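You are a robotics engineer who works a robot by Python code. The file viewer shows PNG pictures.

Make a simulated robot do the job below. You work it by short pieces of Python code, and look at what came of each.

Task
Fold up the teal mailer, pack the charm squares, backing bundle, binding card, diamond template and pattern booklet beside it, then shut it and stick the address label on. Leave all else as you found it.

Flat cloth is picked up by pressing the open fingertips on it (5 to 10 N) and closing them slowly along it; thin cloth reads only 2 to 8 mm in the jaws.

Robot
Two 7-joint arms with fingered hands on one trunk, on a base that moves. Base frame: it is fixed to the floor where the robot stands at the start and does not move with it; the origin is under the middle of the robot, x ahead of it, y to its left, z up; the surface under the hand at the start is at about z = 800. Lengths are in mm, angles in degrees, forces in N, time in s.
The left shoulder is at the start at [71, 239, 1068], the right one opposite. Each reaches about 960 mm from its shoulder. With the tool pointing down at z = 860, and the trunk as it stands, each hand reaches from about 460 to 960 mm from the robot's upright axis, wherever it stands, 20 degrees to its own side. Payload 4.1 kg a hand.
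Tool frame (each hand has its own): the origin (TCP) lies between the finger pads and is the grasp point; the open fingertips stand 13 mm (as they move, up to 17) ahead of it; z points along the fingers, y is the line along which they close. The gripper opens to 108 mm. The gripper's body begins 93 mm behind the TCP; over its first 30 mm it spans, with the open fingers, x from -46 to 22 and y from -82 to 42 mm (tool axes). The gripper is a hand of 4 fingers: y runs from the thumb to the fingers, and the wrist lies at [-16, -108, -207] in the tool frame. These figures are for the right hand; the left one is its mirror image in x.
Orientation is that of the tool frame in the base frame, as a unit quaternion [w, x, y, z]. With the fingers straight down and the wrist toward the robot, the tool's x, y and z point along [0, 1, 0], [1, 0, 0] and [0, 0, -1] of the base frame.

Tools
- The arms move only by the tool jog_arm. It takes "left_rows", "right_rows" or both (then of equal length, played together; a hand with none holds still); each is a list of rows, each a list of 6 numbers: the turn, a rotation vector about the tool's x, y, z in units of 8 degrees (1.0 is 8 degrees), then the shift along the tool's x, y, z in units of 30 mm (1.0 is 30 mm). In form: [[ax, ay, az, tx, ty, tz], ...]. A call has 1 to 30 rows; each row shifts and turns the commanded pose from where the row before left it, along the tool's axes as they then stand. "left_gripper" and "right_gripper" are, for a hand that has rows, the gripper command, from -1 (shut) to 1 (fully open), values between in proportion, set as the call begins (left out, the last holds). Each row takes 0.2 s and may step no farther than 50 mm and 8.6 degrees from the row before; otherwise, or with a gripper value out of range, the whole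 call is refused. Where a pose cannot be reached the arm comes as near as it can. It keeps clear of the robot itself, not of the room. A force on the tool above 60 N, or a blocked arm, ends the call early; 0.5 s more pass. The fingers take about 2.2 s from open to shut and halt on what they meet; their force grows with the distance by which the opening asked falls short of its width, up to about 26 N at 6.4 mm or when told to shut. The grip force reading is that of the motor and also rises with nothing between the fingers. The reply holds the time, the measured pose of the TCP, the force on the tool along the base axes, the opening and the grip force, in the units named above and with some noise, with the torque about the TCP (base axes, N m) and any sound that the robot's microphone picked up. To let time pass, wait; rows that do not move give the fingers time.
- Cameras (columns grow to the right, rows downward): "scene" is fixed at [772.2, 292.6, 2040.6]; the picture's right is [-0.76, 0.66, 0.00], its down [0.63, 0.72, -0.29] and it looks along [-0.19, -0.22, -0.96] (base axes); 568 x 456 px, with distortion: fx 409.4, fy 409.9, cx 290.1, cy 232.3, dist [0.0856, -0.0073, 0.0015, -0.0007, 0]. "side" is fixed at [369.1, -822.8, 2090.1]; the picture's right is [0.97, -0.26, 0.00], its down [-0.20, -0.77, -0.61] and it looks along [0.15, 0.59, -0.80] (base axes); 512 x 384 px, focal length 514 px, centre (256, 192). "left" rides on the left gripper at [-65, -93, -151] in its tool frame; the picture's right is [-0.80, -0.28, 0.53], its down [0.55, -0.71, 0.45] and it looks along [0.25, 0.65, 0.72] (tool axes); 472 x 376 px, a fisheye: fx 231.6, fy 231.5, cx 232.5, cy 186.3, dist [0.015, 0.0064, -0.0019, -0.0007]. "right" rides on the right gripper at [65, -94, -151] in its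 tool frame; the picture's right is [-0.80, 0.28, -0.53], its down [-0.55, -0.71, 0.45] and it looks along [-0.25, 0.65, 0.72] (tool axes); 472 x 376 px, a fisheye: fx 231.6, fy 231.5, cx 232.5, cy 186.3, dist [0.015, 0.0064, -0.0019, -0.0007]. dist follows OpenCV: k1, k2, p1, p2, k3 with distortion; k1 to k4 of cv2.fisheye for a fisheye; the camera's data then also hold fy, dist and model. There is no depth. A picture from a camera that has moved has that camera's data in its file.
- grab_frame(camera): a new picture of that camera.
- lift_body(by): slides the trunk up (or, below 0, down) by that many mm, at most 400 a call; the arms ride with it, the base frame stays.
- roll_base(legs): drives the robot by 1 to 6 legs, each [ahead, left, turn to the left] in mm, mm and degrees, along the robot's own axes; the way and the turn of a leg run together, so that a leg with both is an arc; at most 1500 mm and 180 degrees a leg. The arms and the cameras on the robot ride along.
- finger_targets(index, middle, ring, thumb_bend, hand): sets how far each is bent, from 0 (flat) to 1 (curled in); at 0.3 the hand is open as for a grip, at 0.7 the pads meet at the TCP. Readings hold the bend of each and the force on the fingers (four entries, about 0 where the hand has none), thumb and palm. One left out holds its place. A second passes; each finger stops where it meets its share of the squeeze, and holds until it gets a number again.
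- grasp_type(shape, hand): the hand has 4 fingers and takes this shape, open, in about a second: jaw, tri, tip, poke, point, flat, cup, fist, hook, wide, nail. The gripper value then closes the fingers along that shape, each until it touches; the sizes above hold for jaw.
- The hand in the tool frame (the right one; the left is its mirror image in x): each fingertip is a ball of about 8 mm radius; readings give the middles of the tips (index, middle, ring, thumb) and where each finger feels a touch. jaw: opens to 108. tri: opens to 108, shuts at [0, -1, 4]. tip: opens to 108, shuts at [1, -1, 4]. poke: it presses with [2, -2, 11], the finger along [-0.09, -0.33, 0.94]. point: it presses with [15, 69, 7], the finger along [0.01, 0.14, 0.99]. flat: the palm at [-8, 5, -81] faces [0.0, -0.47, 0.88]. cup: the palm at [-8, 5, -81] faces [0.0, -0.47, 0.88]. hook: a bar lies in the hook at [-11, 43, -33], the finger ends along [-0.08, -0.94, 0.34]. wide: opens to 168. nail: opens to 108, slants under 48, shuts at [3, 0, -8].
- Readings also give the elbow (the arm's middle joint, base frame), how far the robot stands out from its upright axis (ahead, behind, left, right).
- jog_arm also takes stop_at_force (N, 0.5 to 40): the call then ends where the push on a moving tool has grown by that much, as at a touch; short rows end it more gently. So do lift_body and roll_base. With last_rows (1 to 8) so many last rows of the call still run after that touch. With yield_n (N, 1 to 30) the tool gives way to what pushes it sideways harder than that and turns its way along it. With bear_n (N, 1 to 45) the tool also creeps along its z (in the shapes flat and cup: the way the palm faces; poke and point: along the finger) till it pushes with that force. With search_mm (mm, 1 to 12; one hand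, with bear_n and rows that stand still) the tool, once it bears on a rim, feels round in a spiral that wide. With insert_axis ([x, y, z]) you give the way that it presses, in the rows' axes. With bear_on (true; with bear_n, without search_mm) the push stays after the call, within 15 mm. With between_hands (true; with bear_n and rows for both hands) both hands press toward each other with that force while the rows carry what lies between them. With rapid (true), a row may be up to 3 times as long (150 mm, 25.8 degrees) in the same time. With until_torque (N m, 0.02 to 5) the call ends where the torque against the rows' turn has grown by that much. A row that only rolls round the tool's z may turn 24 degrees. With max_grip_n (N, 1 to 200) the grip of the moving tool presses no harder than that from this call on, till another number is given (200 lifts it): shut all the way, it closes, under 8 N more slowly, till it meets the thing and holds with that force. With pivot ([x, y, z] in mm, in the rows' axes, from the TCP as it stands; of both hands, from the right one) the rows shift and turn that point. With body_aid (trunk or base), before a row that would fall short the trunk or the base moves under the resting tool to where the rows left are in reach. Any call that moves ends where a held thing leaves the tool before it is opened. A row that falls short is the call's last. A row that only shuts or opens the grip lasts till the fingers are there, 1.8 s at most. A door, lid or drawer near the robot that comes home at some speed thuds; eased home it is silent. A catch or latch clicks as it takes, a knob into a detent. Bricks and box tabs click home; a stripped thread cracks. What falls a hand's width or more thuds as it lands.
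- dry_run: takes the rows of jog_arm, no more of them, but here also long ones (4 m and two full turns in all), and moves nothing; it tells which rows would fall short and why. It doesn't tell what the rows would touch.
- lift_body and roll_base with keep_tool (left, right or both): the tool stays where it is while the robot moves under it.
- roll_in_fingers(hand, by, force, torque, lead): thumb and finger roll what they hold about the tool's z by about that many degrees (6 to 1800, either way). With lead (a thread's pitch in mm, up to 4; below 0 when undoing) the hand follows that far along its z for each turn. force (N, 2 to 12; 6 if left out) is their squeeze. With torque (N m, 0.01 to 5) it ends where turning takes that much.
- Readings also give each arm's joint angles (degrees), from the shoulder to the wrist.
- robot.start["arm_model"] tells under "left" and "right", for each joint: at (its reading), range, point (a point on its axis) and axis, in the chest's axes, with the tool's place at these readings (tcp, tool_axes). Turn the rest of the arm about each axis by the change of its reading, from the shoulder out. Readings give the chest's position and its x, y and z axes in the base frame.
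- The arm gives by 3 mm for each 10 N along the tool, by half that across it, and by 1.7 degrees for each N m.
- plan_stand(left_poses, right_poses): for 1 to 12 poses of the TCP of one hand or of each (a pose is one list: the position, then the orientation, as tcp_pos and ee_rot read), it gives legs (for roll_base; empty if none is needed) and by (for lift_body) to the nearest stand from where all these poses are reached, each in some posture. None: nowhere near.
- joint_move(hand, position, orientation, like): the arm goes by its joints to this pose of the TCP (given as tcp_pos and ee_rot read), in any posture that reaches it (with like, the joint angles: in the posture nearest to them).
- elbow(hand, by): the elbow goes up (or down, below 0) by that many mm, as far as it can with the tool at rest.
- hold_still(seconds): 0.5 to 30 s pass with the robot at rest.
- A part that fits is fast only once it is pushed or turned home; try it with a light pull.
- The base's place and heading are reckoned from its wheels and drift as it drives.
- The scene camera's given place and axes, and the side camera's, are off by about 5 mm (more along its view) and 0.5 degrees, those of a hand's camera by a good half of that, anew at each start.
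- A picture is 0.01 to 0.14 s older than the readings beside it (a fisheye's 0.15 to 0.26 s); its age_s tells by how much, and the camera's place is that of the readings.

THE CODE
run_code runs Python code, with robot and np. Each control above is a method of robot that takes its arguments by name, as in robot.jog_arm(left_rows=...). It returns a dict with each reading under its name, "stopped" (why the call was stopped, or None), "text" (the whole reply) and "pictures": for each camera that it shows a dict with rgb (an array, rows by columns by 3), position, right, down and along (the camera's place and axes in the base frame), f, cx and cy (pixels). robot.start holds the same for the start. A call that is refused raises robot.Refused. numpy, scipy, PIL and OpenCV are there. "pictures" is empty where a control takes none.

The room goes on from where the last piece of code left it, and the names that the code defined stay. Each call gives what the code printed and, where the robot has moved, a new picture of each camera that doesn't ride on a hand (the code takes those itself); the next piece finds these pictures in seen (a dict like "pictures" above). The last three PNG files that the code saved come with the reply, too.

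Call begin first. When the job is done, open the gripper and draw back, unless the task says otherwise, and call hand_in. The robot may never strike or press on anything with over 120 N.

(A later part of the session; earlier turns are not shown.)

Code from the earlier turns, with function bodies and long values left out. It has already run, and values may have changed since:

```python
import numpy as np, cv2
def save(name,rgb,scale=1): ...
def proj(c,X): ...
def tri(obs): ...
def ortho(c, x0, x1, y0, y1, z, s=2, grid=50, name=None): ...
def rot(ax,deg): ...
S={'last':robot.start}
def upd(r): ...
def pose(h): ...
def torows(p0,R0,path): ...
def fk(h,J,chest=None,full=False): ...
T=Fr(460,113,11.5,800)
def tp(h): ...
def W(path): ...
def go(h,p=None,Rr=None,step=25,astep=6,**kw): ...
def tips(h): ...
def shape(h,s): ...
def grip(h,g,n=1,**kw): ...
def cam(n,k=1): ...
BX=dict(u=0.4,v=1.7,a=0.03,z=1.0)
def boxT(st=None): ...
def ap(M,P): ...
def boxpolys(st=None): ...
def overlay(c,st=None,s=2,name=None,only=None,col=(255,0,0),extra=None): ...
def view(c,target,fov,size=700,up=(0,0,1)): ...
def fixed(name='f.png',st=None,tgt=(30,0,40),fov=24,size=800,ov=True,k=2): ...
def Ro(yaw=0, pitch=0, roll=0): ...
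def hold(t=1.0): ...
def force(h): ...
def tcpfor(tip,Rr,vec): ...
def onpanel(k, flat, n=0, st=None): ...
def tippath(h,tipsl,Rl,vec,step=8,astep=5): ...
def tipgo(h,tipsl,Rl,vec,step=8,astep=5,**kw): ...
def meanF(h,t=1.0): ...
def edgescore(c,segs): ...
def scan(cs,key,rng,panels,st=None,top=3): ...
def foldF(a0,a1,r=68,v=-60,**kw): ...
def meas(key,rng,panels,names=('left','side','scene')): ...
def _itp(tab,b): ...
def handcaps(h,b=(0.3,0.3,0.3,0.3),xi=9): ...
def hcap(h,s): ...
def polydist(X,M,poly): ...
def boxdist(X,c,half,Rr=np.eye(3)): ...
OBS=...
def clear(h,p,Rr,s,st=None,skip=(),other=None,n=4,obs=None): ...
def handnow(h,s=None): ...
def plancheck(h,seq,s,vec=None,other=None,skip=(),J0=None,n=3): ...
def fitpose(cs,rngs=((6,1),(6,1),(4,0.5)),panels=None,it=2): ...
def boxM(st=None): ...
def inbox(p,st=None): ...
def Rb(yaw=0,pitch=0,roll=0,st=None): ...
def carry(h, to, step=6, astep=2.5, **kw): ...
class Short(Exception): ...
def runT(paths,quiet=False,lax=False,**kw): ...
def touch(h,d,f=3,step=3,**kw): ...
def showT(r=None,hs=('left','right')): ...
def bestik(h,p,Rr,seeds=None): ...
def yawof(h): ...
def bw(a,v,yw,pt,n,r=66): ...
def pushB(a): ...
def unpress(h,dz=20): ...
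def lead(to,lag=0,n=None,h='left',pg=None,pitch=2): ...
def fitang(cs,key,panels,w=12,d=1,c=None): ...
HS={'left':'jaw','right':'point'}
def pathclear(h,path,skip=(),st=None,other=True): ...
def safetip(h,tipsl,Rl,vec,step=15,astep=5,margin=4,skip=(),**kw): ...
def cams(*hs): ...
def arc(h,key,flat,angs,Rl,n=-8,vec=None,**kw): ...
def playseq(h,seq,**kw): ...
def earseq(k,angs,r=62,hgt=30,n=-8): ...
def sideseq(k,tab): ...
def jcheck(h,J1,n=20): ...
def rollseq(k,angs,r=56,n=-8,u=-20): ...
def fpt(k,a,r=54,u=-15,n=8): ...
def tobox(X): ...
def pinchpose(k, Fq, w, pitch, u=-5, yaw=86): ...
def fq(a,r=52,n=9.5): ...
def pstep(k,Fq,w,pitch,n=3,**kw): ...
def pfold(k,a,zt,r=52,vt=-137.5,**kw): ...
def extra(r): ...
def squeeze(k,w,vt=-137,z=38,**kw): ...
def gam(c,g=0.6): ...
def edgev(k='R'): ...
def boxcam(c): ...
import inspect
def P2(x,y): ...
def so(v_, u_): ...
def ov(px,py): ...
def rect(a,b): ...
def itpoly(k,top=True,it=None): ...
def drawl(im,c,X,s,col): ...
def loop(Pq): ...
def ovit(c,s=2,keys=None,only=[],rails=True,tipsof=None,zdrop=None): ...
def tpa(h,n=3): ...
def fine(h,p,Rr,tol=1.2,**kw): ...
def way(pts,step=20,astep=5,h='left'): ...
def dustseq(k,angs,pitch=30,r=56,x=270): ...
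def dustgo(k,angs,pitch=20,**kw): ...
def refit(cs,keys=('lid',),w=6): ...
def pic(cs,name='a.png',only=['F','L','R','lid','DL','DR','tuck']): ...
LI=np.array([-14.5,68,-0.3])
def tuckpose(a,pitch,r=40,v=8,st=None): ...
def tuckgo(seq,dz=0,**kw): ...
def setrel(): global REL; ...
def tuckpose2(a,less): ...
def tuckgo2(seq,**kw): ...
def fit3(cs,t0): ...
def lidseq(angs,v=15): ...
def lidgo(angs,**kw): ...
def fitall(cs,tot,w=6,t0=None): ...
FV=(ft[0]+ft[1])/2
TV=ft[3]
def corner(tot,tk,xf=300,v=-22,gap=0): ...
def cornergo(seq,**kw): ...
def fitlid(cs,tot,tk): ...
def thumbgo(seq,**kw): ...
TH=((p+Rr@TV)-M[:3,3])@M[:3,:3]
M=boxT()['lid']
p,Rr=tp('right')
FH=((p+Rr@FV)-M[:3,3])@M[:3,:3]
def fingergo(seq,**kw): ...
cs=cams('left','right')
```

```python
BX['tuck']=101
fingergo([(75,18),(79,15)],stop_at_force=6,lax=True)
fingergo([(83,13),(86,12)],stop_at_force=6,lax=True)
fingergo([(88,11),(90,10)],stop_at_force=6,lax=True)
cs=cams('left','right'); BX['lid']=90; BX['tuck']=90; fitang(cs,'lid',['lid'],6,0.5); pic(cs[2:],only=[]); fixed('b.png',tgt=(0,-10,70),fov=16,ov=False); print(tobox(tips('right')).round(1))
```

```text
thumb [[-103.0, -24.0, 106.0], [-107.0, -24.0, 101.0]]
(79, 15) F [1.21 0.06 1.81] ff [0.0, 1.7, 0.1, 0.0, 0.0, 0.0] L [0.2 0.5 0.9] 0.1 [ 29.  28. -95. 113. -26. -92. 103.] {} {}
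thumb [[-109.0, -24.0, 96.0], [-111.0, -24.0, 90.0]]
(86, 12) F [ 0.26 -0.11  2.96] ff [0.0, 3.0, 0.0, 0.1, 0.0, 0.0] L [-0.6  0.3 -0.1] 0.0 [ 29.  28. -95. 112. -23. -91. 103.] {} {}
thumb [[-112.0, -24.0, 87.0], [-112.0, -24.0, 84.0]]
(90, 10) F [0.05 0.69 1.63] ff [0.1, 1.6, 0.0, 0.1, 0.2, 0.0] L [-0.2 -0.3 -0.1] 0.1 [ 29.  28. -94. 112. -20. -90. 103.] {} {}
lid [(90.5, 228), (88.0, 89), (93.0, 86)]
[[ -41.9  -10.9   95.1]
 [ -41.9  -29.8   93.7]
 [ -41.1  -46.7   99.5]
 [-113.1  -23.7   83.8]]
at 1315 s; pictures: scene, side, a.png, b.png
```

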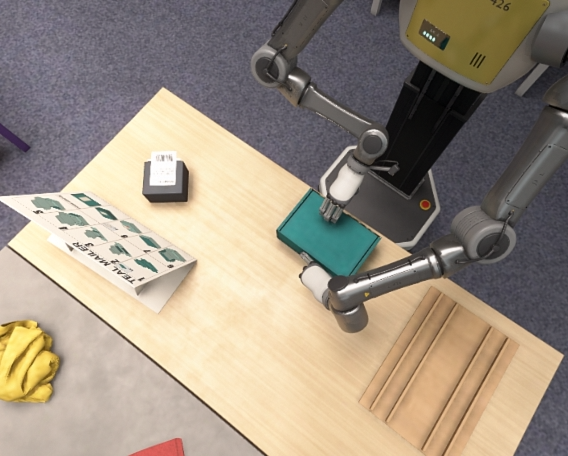

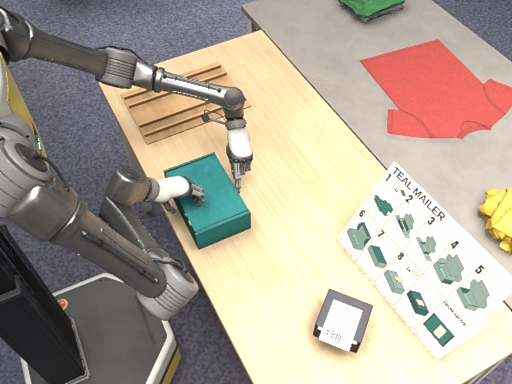

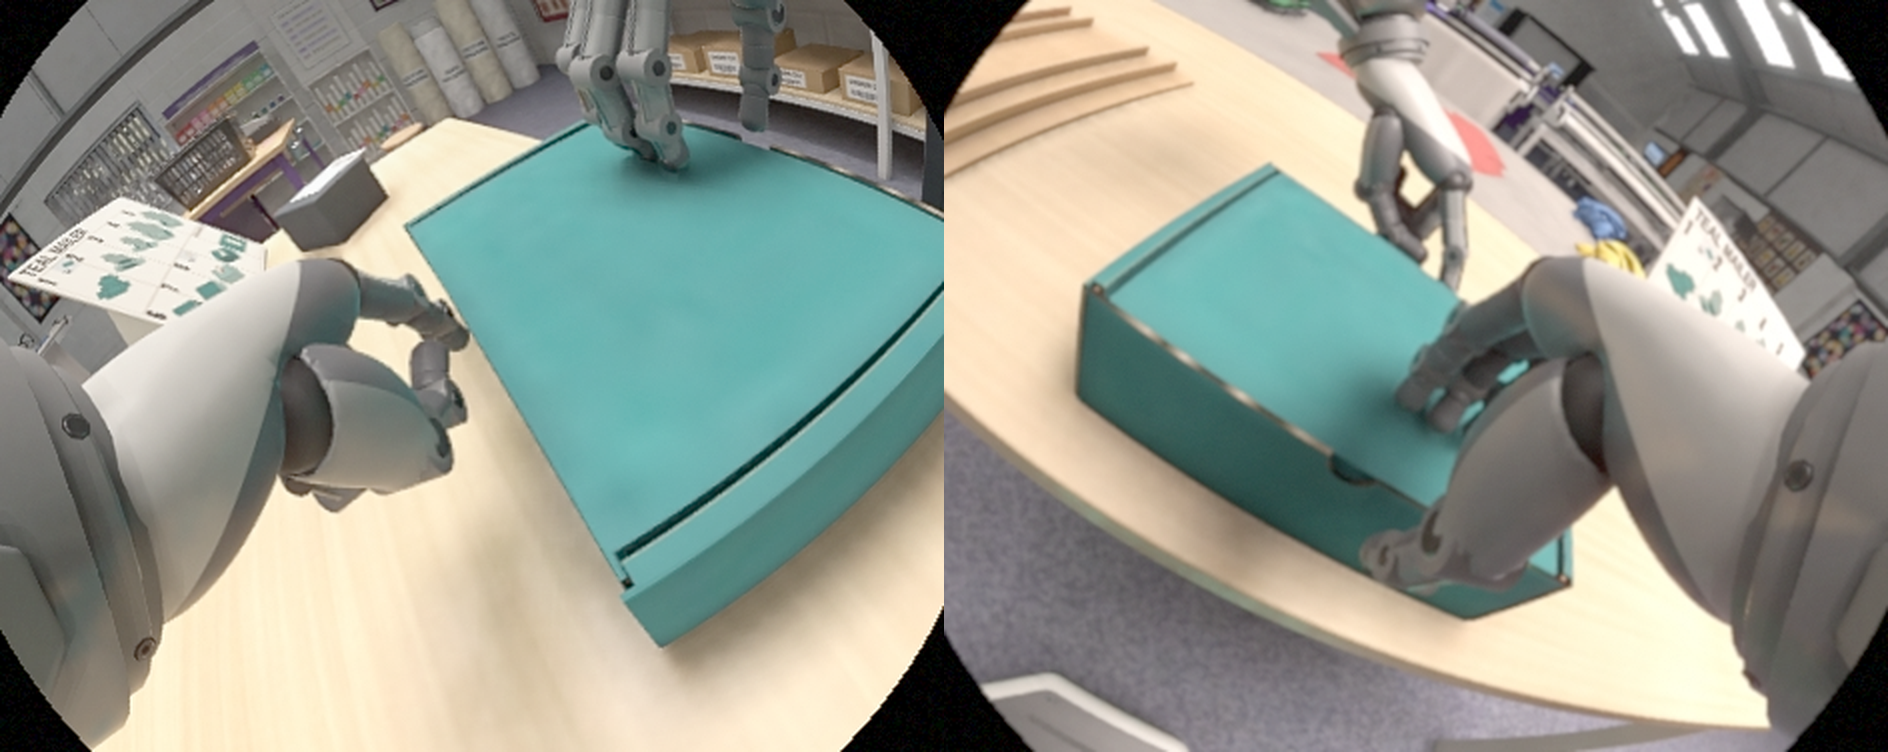

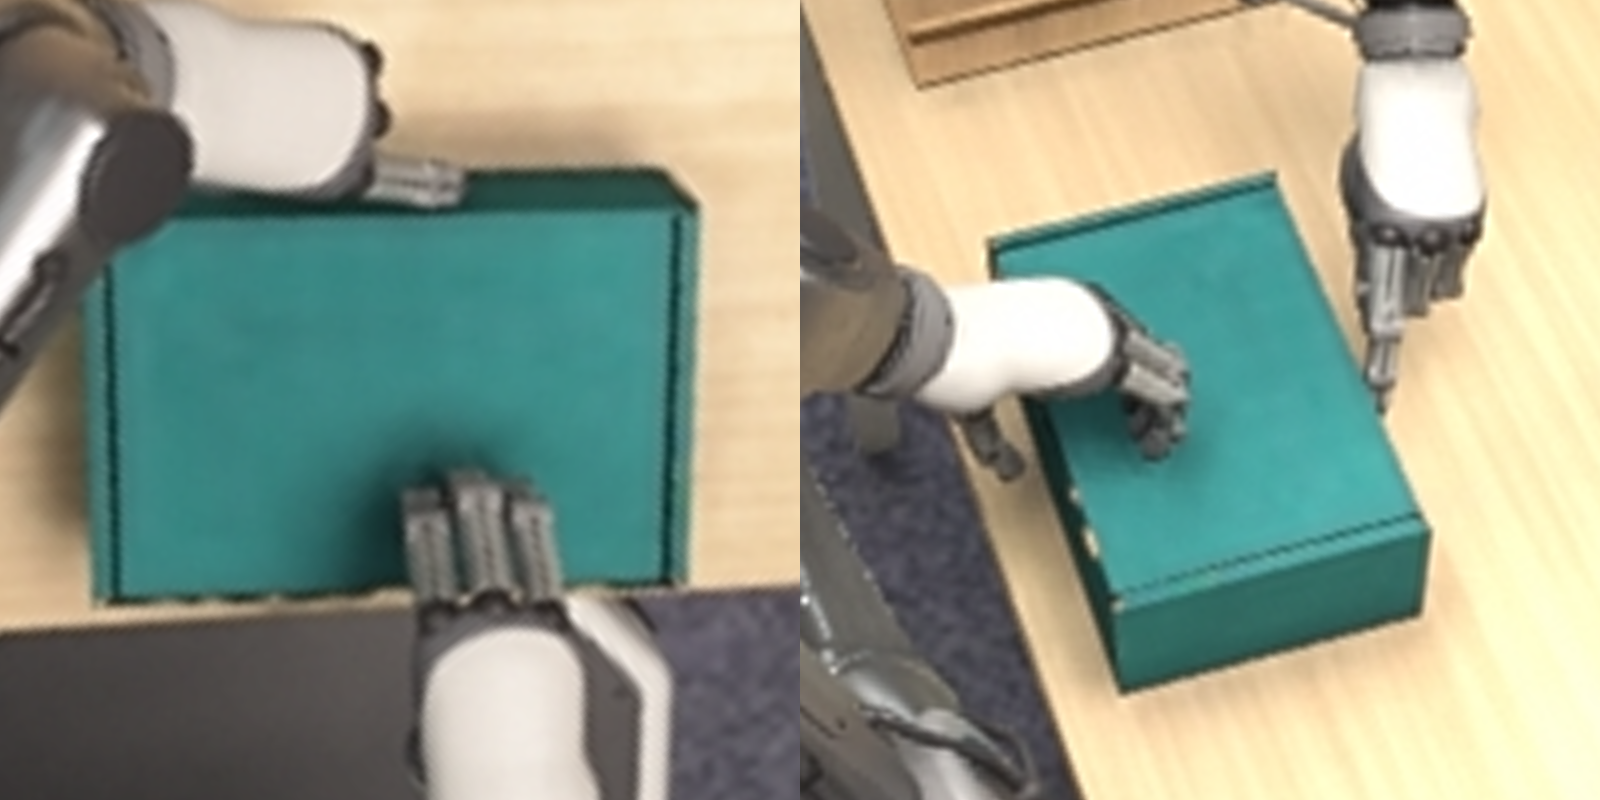

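```python
r=touch('right',[0,0,-8],4,step=1); print(extra(r),tobox(tips('right')).round(1)); r=hold(2); showT(r,('right',))
p,Rr=tp('right'); go('right',p+[0,0,12],Rr,step=1.5,quiet=True); r=hold(2); showT(r,('right',)); print(extra(r))
go('right',p+[-20,-20,70],Rb(10,20),step=10,quiet=True); hold(3)
cs=cams('left','right'); fitang(cs,'lid',['lid'],6,0.5); pic(cs[2:],only=[]); fixed('b.png',tgt=(0,-10,70),fov=16,ov=False)
```

```text
t 1316.9 STOP: stopped in row 6 (right hand): the force on the tool changed by as much as was asked; the commanded pose now l
  right p [-76.  -28.   89.7] F [-0.3  0.5  0.4] w 57.1 ff [0.0, 1.0, 0.0, 0.1, 0.0, 0.0] J [ 29  28 -94 111 -21 -89 103]
   right_touch [None, [-11.5, 36.2, 13.0], None, None]
{'stopped in row 6 (right hand)': "the force on the tool changed by as much as was asked; the commanded pose now lies on the row's line, as far along as the tool got"} [[ -41.1  -12.2   92.2]
 [ -40.6  -30.5   91.8]
 [ -40.3  -48.    96.6]
 [-112.2  -25.    80.5]]
t 1318.9 
  right p [-75.4 -27.6  89.7] F [ 0.  -1.3  2.6] w 56.7 ff [0.0, 2.7, 0.0, 0.1, 0.0, 0.1] J [ 29  28 -94 111 -21 -89 103]
   right_touch [None, [-12.2, 34.9, 12.2], None, None]
t 1322.9 
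  right p [-75.8 -28.  102.7] F [-0.  -0.1  1. ] w 57.2 ff [0.0, 0.0, 0.1, 0.1, 0.0, 0.1] J [ 29  28 -94 113 -20 -90 101]
{}
lid [(92.5, 509), (88.0, 95), (85.0, -68)]
at 1328 s; pictures: scene, side, a.png, b.png
```

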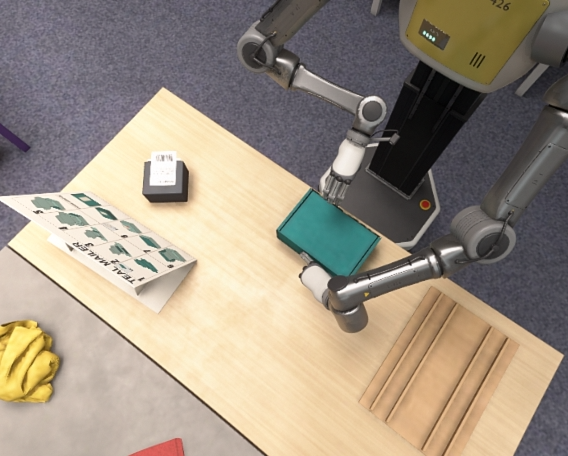

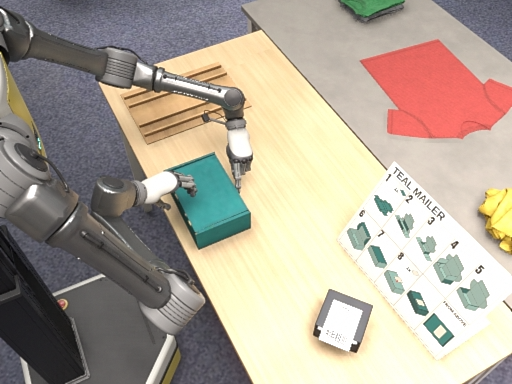

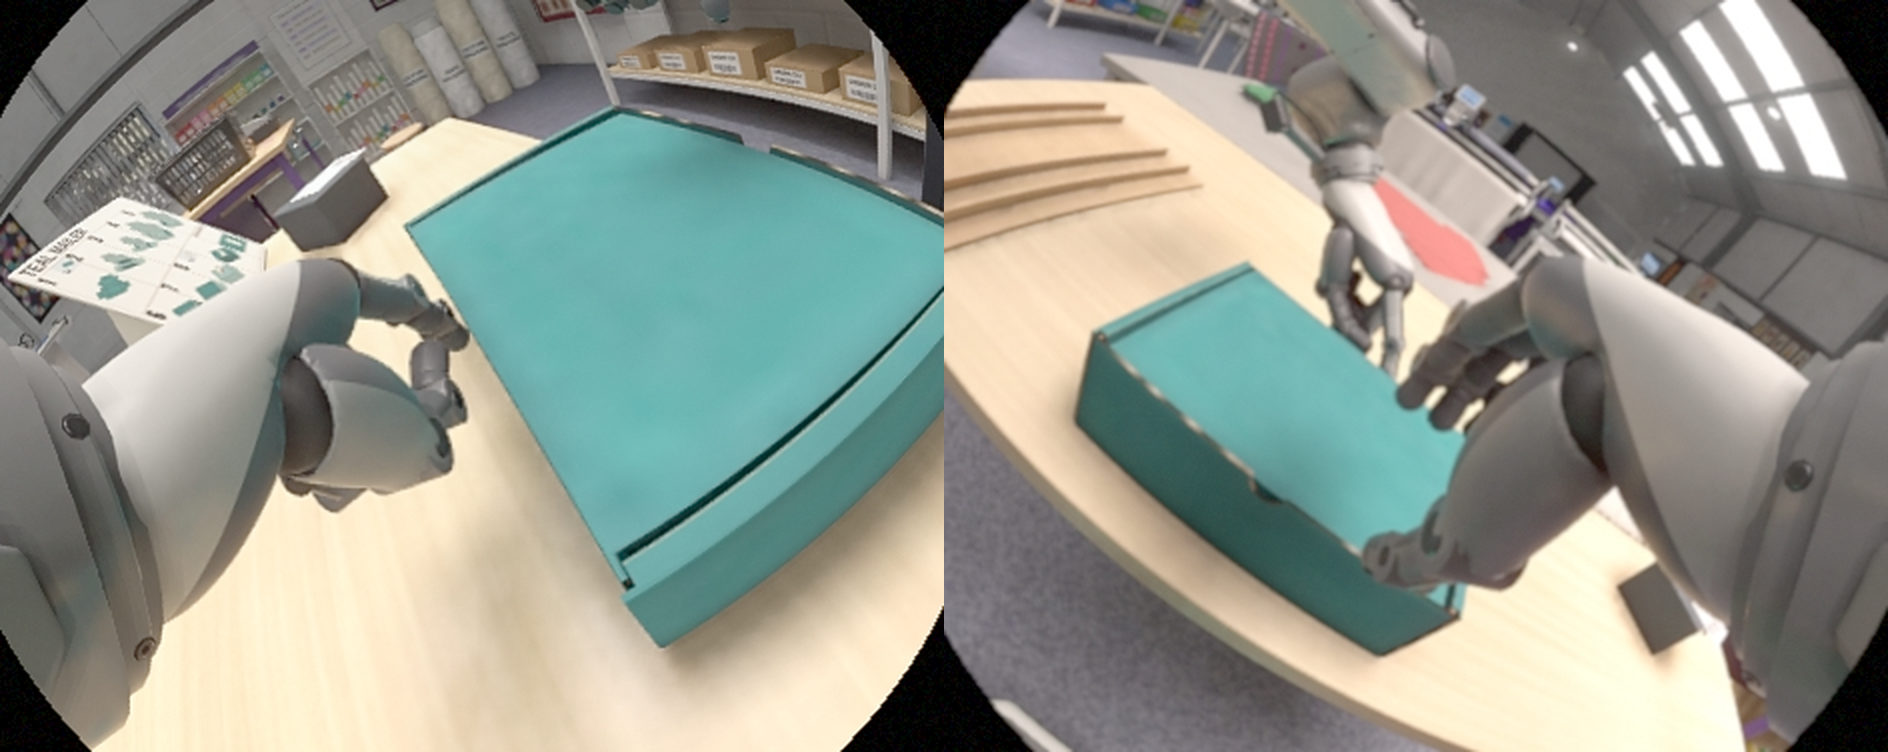

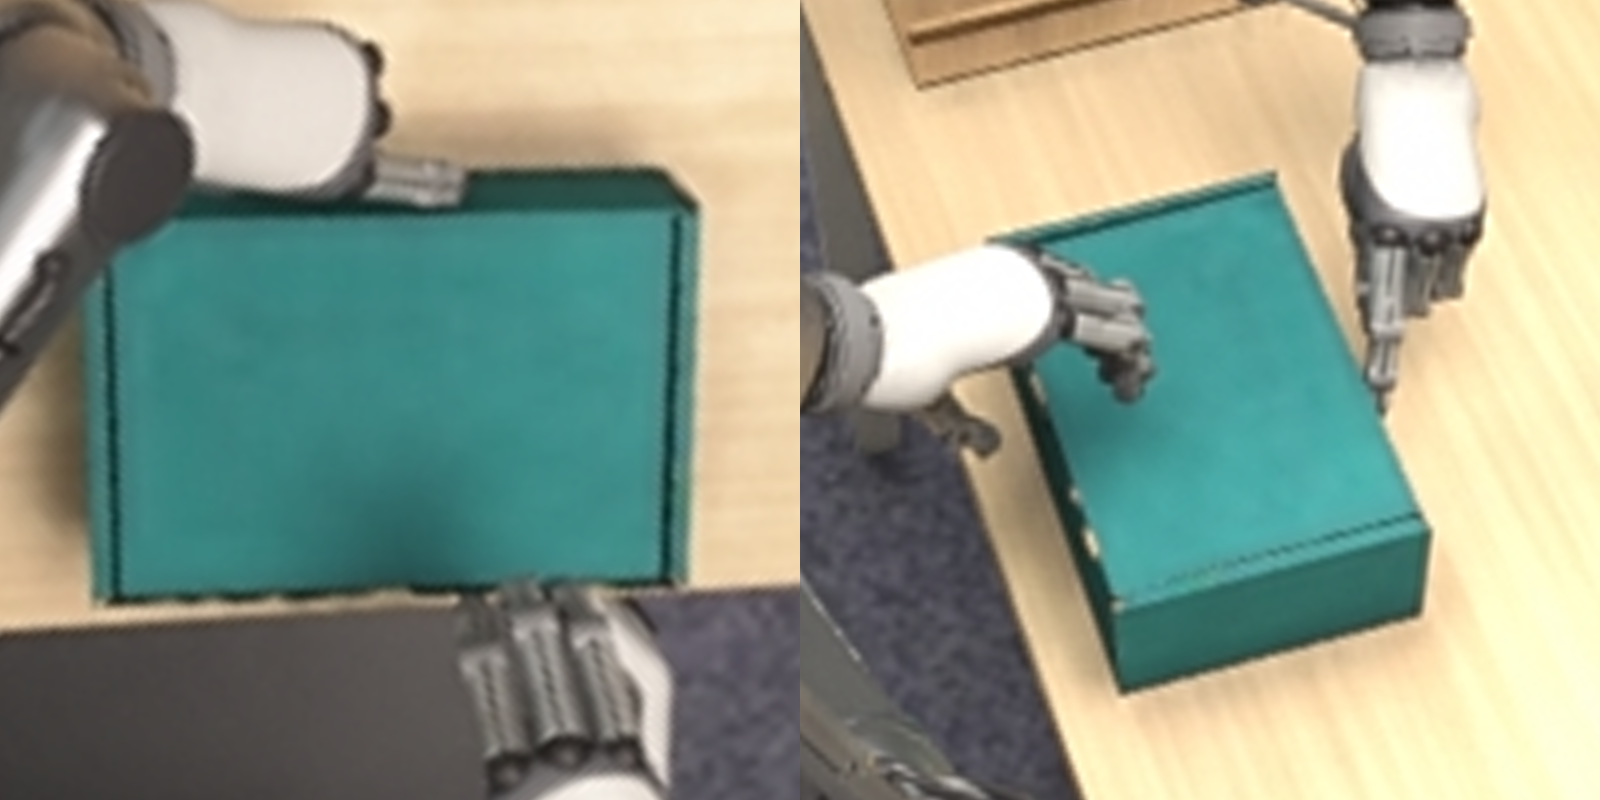

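```python
BX['lid']=91.5; BX['tuck']=88.5
t0=tips('left')[0]
safetip('left',[t0+[10,0,0],t0+[15,0,90],inbox([20,230,220])],[Rb(-95,10,-8),Rb(-92,10,-3),Rb(-70,15)],LI,margin=-2)
go('right',[-60,-250,200],Ro(10,15),quiet=True)
go('right',[20,-560,210],Ro(-5,10))
c1=cam('right',2)
sc=cam('scene',4); sd=cam('side',4)
save('a.png',overlay(c1,only=[]))
save('b.png',np.hstack([ortho(cc,40,250,-650,-420,90,3.5,20) for cc in (sc,sd)]))
```

```text
clear (7, 'idx3', 'B', 0, 39)
t 1340.2 
  right p [  22.  -556.8  215.4] F [0.3 0.3 0.2] w 57.2 ff [0.0, 0.0, 0.0, 0.0, 0.0, 0.1] J [ 29  94 -81  99 -36 -16 137]
at 1340 s; pictures: scene, side, a.png, b.png
```

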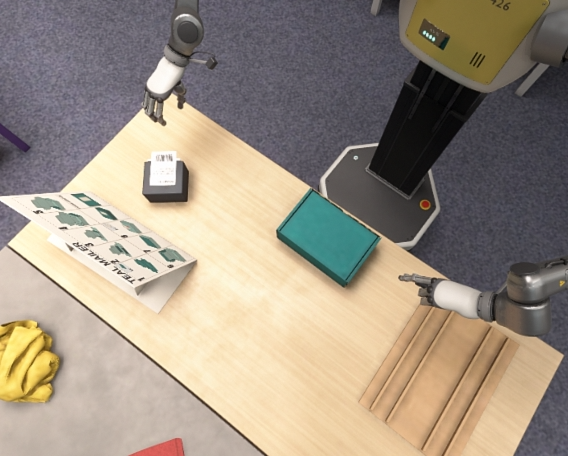

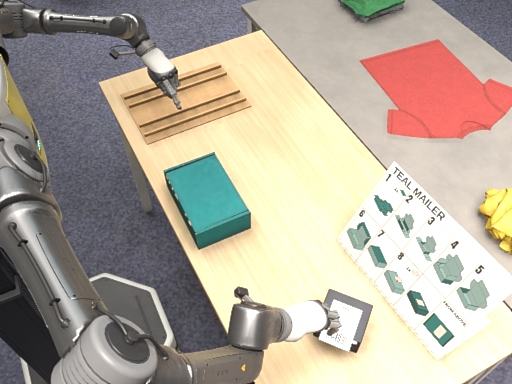

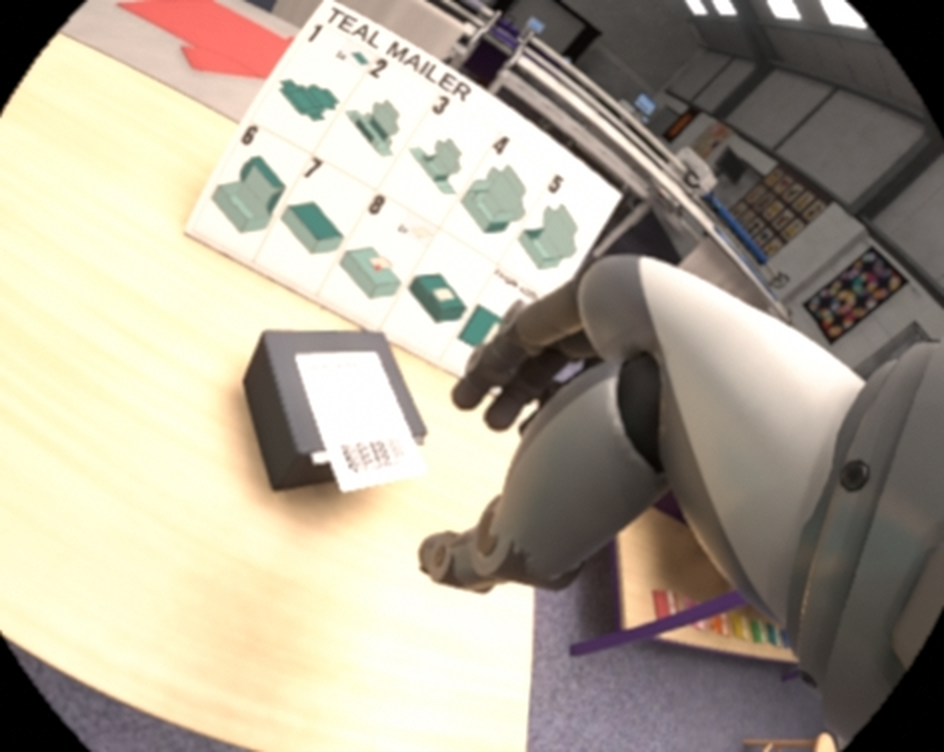

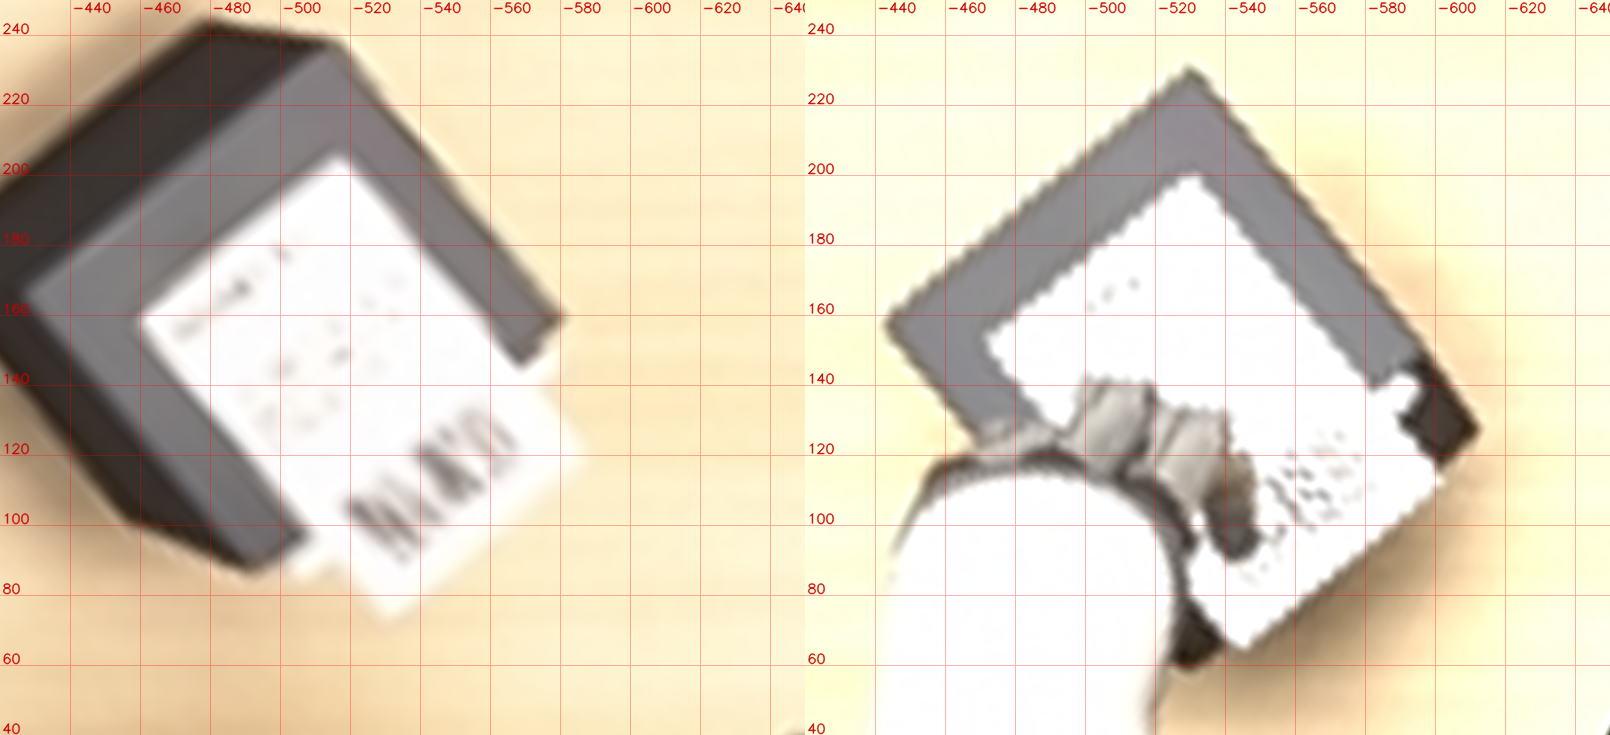

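```python
D=rot('z',39.7)
Rr=Ro(39.7,55); p=np.array([90,-560,130])+D@np.array([-70,-45,0])
for m,J in bestik('right',p,Rr,seeds=[[0,40,-45,100,0,20,20],[10,30,-50,110,-20,-50,50],[-25,80,-37,114,39,40,4],[29,94,-81,99,-36,16,137],[40,50,-50,100,100,-40,-80],[20,60,-60,80,-90,60,100]]): print(round(m),J.round())
print(clear('right',p,Rr,HS['right']))
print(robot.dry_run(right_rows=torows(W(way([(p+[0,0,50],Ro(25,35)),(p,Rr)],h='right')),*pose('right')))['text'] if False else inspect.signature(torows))
go('right',p,Rr,dry=True)
```

```text
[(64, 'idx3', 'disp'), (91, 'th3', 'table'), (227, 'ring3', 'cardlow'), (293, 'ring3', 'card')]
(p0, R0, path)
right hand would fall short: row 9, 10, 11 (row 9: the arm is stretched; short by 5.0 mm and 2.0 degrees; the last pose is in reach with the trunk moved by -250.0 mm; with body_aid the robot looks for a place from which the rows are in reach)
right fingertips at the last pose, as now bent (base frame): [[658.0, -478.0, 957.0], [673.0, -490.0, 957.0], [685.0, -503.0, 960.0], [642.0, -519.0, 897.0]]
at 1340 s; pictures: scene, side
```

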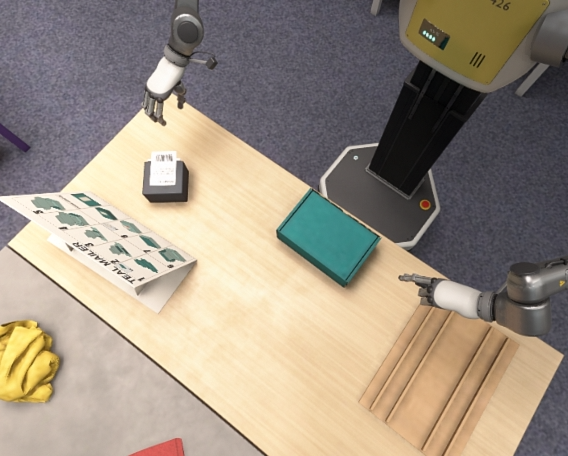

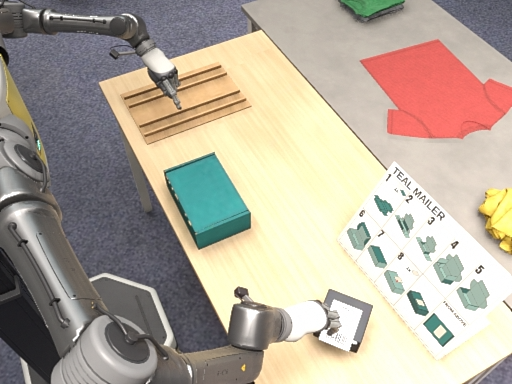

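```python
r=upd(robot.lift_body(by=-160,keep_tool='both')); showT(r); print(T.l(r['chest position']),T.l(r['right_elbow']))
SEEDS=[[0,40,-45,100,0,20,20],[10,30,-50,110,-20,-50,50],[-25,80,-37,114,39,40,4],[29,94,-81,99,-36,16,137],[40,50,-50,100,100,-40,-80],[20,60,-60,80,-90,60,100],[20,60,-60,80,90,60,-60],[20,60,-90,80,-60,-60,100]]
def showik(h,p,Rr):
    for m,J in bestik(h,p,Rr,seeds=SEEDS):
        pts=fk(h,J,None,True)[2]; print(round(m),J.round(),'elbow',T.l(pts[3]).round(),'wrist',T.l(pts[5]).round())
showik('right',np.array([92,-558,92.]),Ro(39.7,58)); print()
showik('right',inbox([-45,-20,105]),Rb(0,55))
```

```text
t 1343.1 
  left p [ 13.9 285.7 202.9] F [ 0.4 -0.2  0.2] w 103.8 ff [0.1, 0.0, 0.0, 0.0, 0.1, 0.0] J [ 12  72 -11 126 103 -56 -34]
  right p [  20.8 -557.   216.3] F [-0.2 -0.6  0.1] w 57.2 ff [0.1, 0.0, 0.1, 0.1, 0.1, 0.0] J [ 51 112 -91 119   9 -16  97]
[-488.29247118    0.05088286  460.7       ] [-409.57840994 -605.19261902  579.8       ]
45 [ 14.  61. -43.  50.  17.  70.  46.] elbow [-333. -564.  271.] wrist [ -77. -719.  110.]
45 [ 15.  63. -48.  52.  22.  70.  44.] elbow [-330. -569.  280.] wrist [ -77. -719.  110.]
44 [ 12.  58. -34.  48.   8.  71.  50.] elbow [-335. -554.  254.] wrist [ -77. -719.  110.]
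44 [ 12.  57. -32.  47.   6.  71.  51.] elbow [-335. -551.  250.] wrist [ -77. -719.  110.]
44 [ 17.  65. -56.  53.  29.  71.  40.] elbow [-324. -575.  295.] wrist [ -77. -719.  110.]
44 [ 11.  55. -27.  46.   1.  71.  54.] elbow [-335. -545.  241.] wrist [ -77. -719.  110.]
29 [ 15.  34.  43.  60. 108. -86. -85.] elbow [-305. -471.  174.] wrist [ -77. -719.  110.]

35 [ -8.  14. -57. 109. -89. -55.  88.] elbow [-465. -310.   84.] wrist [-276.  -42.  135.]
35 [ -5.  17. -60. 109. -86. -60.  88.] elbow [-442. -325.   86.] wrist [-276.  -42.  135.]
35 [ -3.  18. -62. 109. -85. -62.  88.] elbow [-433. -331.   87.] wrist [-276.  -42.  135.]
34 [ -2.  18. -63. 110. -85. -64.  88.] elbow [-426. -335.   88.] wrist [-276.  -42.  135.]
12 [  -4.   20.  -58.  132.  108.   63. -116.] elbow [-435. -344.   90.] wrist [-276.  -42.  135.]
at 1343 s; pictures: scene, side
```

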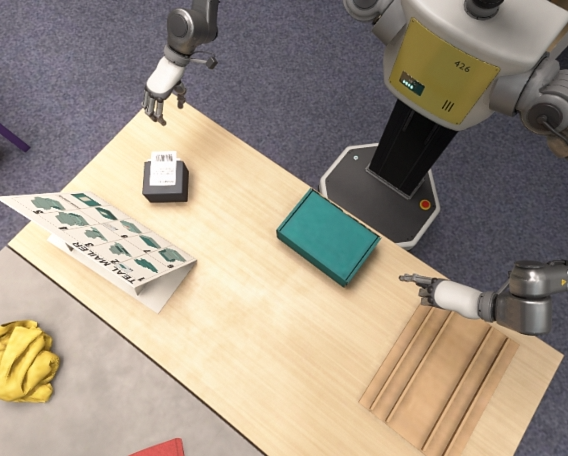

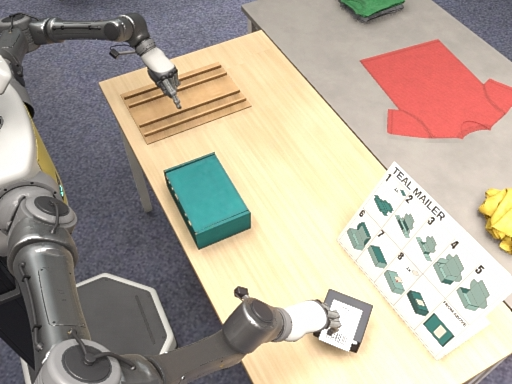

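```python
Rr=Ro(39.7,55); p=np.array([90,-560,135])+D@np.array([-75,-25,0])
path=way([(np.array([10,-600,190]),Ro(20,35)),(p,Rr)],15,4,h='right'); print(pathclear('right',path))
runT({'right':path}); print(T.l(S['last']['right_elbow']))
c2=cam('right',3); save('a.png',overlay(c2,only=[]))
save('b.png',view(c2,[110,-545,80],40,900)['rgb']); print(c2['position'])
sc=cam('scene',4); sd=cam('side',4)
```

```text
(71, 'idx3', 'disp', 16, 17)
t 1349.8 
  right p [  49.9 -626.4  133.7] F [ 0.1 -0.6  1.2] w 57.2 ff [0.1, 0.0, 0.0, 0.0, 0.0, 0.0] J [ 11  52   6  35 -33  85  69]
[-331.61629518 -538.49682707  236.2       ]
[-126.16622819 -686.59373751  144.47928111]
at 1350 s; pictures: scene, side, a.png, b.png
```

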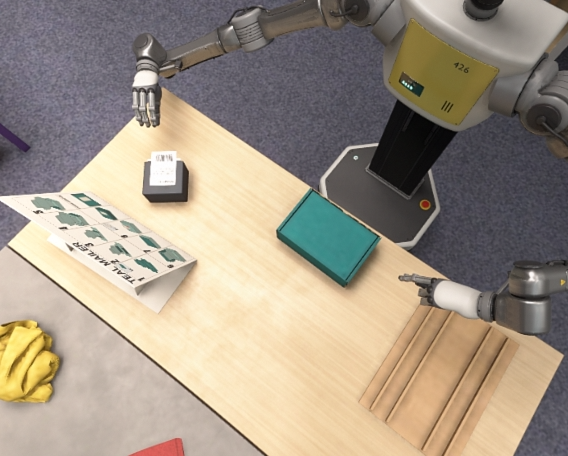

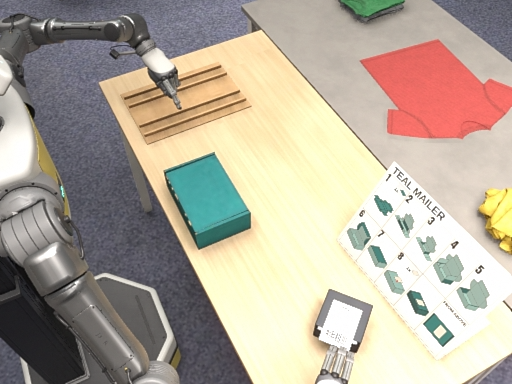

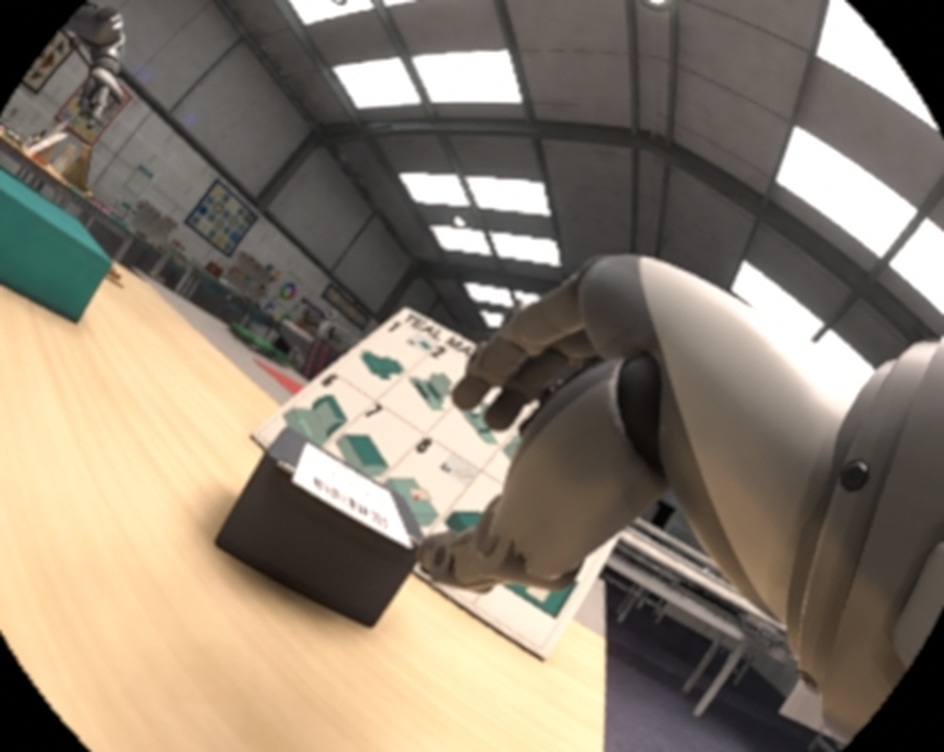

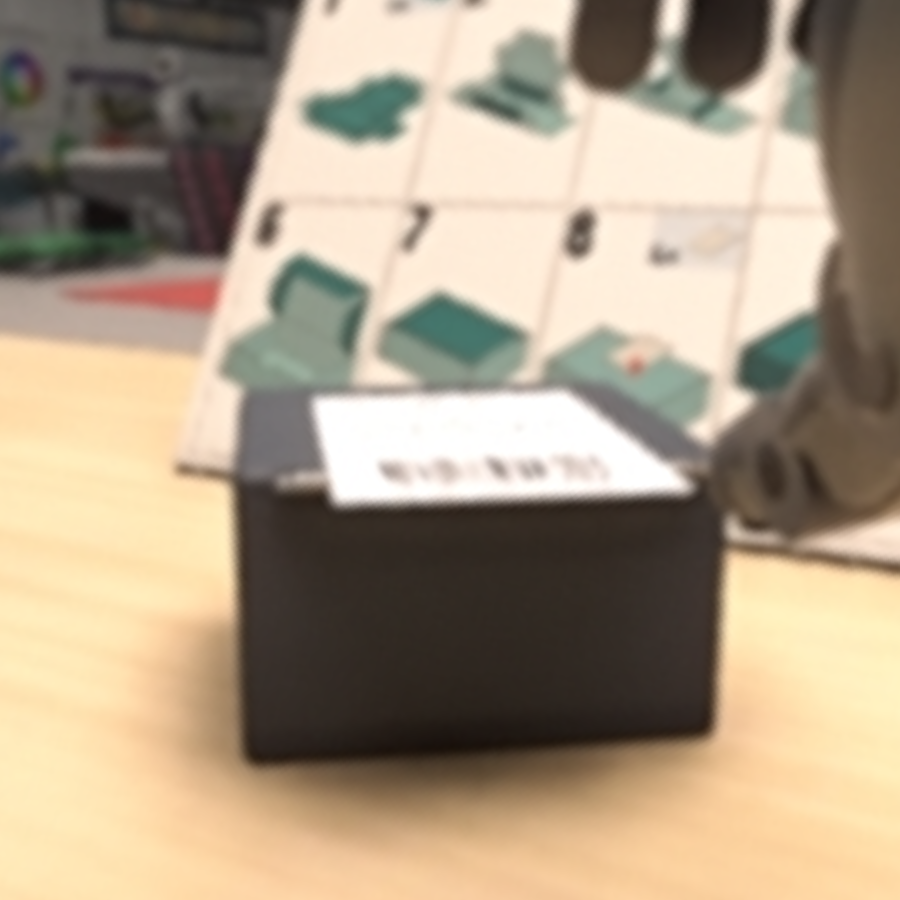

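```python
vv=view(c2,[110,-545,80],40,900)
def o90(cc,px,py):
    if px>=805: px-=805
    return proj(cc,np.array([250-py/3.5,-420-px/3.5,90.]))
L={'lab nearL':[(vv,np.array([334,505.])),(c1,P2(341,491)),(sc,o90(sc,388,623))],
'lab nearR':[(vv,np.array([696,492.])),(c1,P2(426,474)),(sc,o90(sc,590,460))],
'lab farL':[(vv,np.array([311,396.])),(c1,P2(295,353)),(sc,o90(sc,136,320)),(sd,o90(sd,984,338))],
'lab farR':[(vv,np.array([568,390.])),(c1,P2(376,351)),(sc,o90(sc,340,153)),(sd,o90(sd,1194,171))],
'top farL':[(vv,np.array([243,388.])),(c1,P2(264,331)),(sc,o90(sc,25,292)),(sd,o90(sd,884,324))],
'top farR':[(vv,np.array([606,382.])),(c1,P2(384,333)),(sc,o90(sc,335,42)),(sd,o90(sd,1190,63))],
'top nearL':[(vv,np.array([234,481.])),(c1,P2(299,455)),(sc,o90(sc,255,572))],
'top nearR':[(c1,P2(427,433)),(sc,o90(sc,567,318))],
'bot nearL':[(vv,np.array([246,761.])),(c1,P2(273,490)),(sd,o90(sd,1187,670))],
}
X3={}
for k,o in L.items():
    X=tri(o); X3[k]=X[0]; print(k,np.round(X[0],1),np.round(X[1],1).tolist())
```

```text
lab nearL [  69.1 -541.9   76. ] [[-0.5, 1.7], [-1.9, -0.2], [-0.9, -0.5]]
lab nearR [ 115.8 -601.    75.7] [[-4.0, 3.5], [-1.3, -0.4], [-0.9, -0.7]]
lab farL [ 157.4 -468.7   77.3] [[-1.7, 0.7], [-2.4, -1.0], [-1.1, -0.4], [0.2, 0.7]]
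lab farR [ 205.7 -528.1   77.2] [[-2.5, 0.4], [-1.8, -0.4], [-1.2, -0.5], [-0.0, 0.4]]
top farL [ 163.8 -438.2   74.5] [[0.2, 4.7], [-2.4, -1.3], [-0.8, -0.8], [0.5, 0.3]]
top farR [ 236.9 -527.6   74.6] [[0.1, 0.9], [-2.0, -1.5], [-0.9, -0.6], [-0.0, 1.0]]
top nearL [  82.1 -505.6   72.6] [[4.3, 4.4], [-2.4, -1.0], [-0.7, -0.8]]
top nearR [ 156.4 -595.6   71.8] [[-1.2, -0.1], [-0.7, -0.4]]
bot nearL [  81.8 -505.8    5.9] [[2.8, -5.6], [-1.4, -0.1], [0.3, 0.7]]
at 1350 s; pictures: none, as the robot has not moved
```

```python
HD=39.4; D=rot('z',HD); E0=np.array([92.5,-571.5,76.5])
OBS['disp']=(tuple(E0*[1,1,0]+D@np.array([86,0,37])),(53,58,37),D)
shape('right','tri'); r=grip('right',-0.35,3); print(r['right_gripper_width'],r['right_fingertips'],r['right_bend']); HS['right']=(0.57,0.57,0.95,0.57)
RG=Ro(HD,57); PV=np.array([0,-1.5,3.5])
def labp(s,dz=0,dl=0): return E0+D@np.array([s,dl,dz])-RG@PV
for s in (-35,12): print(clear('right',labp(s),RG,HS['right'],n=5))
pts,rad,nm=hcap('right',HS['right']); X=labp(12)+pts@RG.T; print('wrist z',X[nm=='wrist'][0],'cam',X[nm=='cam'][:,2].min())
go('right',labp(-35,8),RG,step=10,stop_at_force=4)
fine('right',labp(-30,0),RG)
c3=cam('right',3); vv=view(c3,E0+D@np.array([10,0,0]),40,900)
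im=vv['rgb'].copy()
for k in ('lab nearL','lab nearR','lab farL','lab farR'): cv2.circle(im,tuple(proj(vv,X3[k]).astype(int)),4,(255,0,0),1)
for t in tips('right'): cv2.circle(im,tuple(proj(vv,t).astype(int)),4,(255,255,0),1)
save('a.png',im); print(c3['position'],T.l(S['last']['right_elbow']))
```

```text
36.9 [[9.7, 25.2, 4.4], [-9.7, 24.1, 4.2], [-26.7, -8.0, -58.9], [-1.6, -25.6, 3.3]] [0.57, 0.57, 0.95, 0.56]
[(40, 'wrist', 'table'), (50, 'idx3', 'disp'), (232, 'mid3', 'cardlow'), (303, 'mid3', 'card'), (432, 'idx3', 'R')]
[(17, 'idx3', 'disp'), (40, 'wrist', 'table'), (193, 'mid3', 'cardlow'), (264, 'mid3', 'card'), (402, 'idx3', 'R')]
wrist z [ -69.31169582 -725.11933893  101.82810138] cam 83.57091837903923
t 1355.7 
  right p [  64.4 -595.7   88.8] F [-0.3 -1.   0.4] w 36.6 ff [0.0, 0.0, 0.0, 0.0, 0.0, 0.1] J [ 12  47   5  33 -33  84  64]
[-107.75895127 -651.00384346   85.25098722] [-306.89030101 -510.25952528  213.9       ]
at 1359 s; pictures: scene, side, a.png
```

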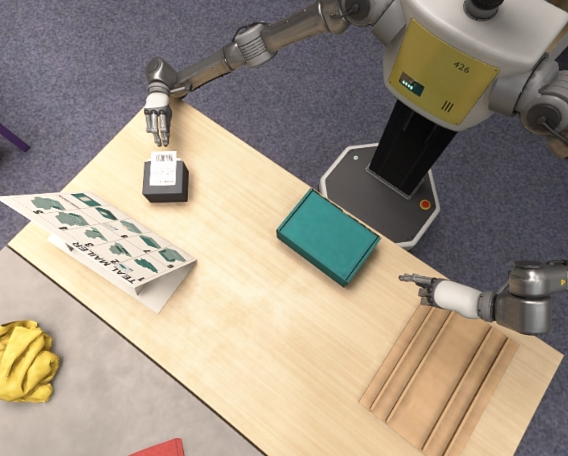

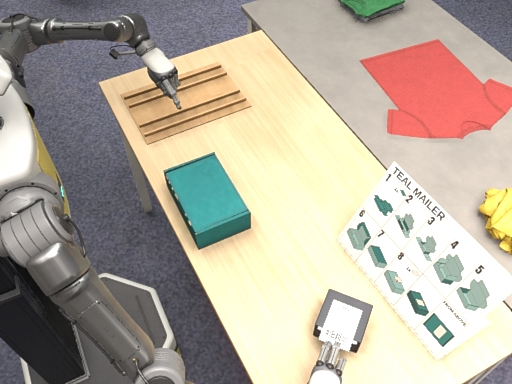

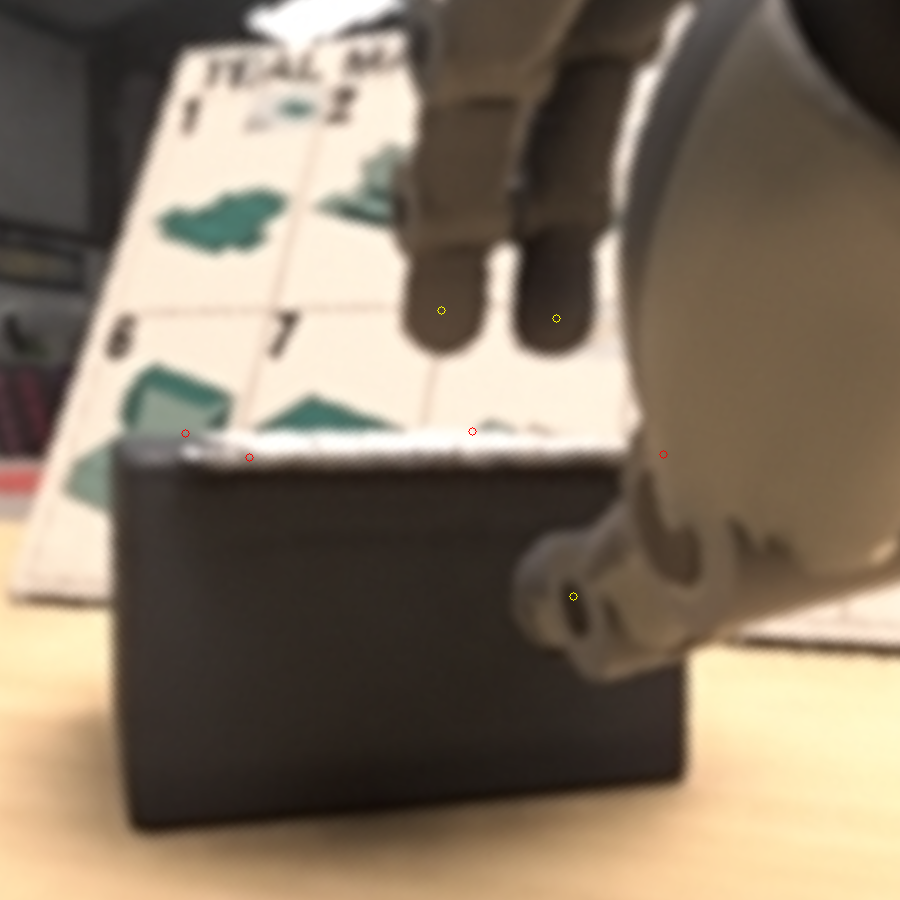

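```python
E0[2]=75.6
go('right',labp(12),RG,step=4,stop_at_force=3); 
fine('right',labp(12),RG)
print(((tips('right')-E0)@D).round(1))
c3=cam('right',2); a=view(c3,E0+D@np.array([10,0,0]),45,700)['rgb']
r=grip('right',-0.75,4,max_grip_n=12); print(((tips('right')-E0)@D).round(1))
r=grip('right',-1,4); r=hold(0.8); showT(r,('right',)); print(((tips('right')-E0)@D).round(1),extra(r))
c3=cam('right',2); b=view(c3,E0+D@np.array([10,0,0]),45,700)['rgb']
save('a.png',np.hstack([a,b])); fixed('b.png',tgt=E0+D@np.array([40,0,0]),fov=10,ov=False)
```

```text
t 1361.9 
  right p [  99.7 -563.5   78.6] F [-0.3  0.2  0.3] w 36.6 ff [0.0, 0.0, 0.0, 0.0, 0.0, 0.0] J [ 16  44   2  31 -34  82  63]
[[ 27.5   9.7  23. ]
 [ 26.7  -9.7  22.1]
 [-43.7 -26.5  29.4]
 [ -1.1  -1.4 -19.1]]
[[ 21.8   8.4  15. ]
 [ 22.4 -10.4  13.8]
 [-43.9 -27.5  29.8]
 [  5.    0.5 -10.4]]
t 1369.3 
  right p [  99.9 -564.5   82.3] F [-0.3 -0.4  2.1] w 1.1 ff [4.0, 9.9, 0.0, 0.0, 11.5, 0.0] J [ 16  44   3  32 -33  81  64]
   right_touch [[8.7, 0.8, 6.2], [-7.2, 4.8, 12.4], None, [1.7, -6.9, -7.6]]
[[ 16.5   9.    9.2]
 [ 18.7  -9.5  11.4]
 [-52.7 -26.4  41.2]
 [  8.5   1.5  -2.6]] {}
at 1369 s; pictures: scene, side, a.png, b.png
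```

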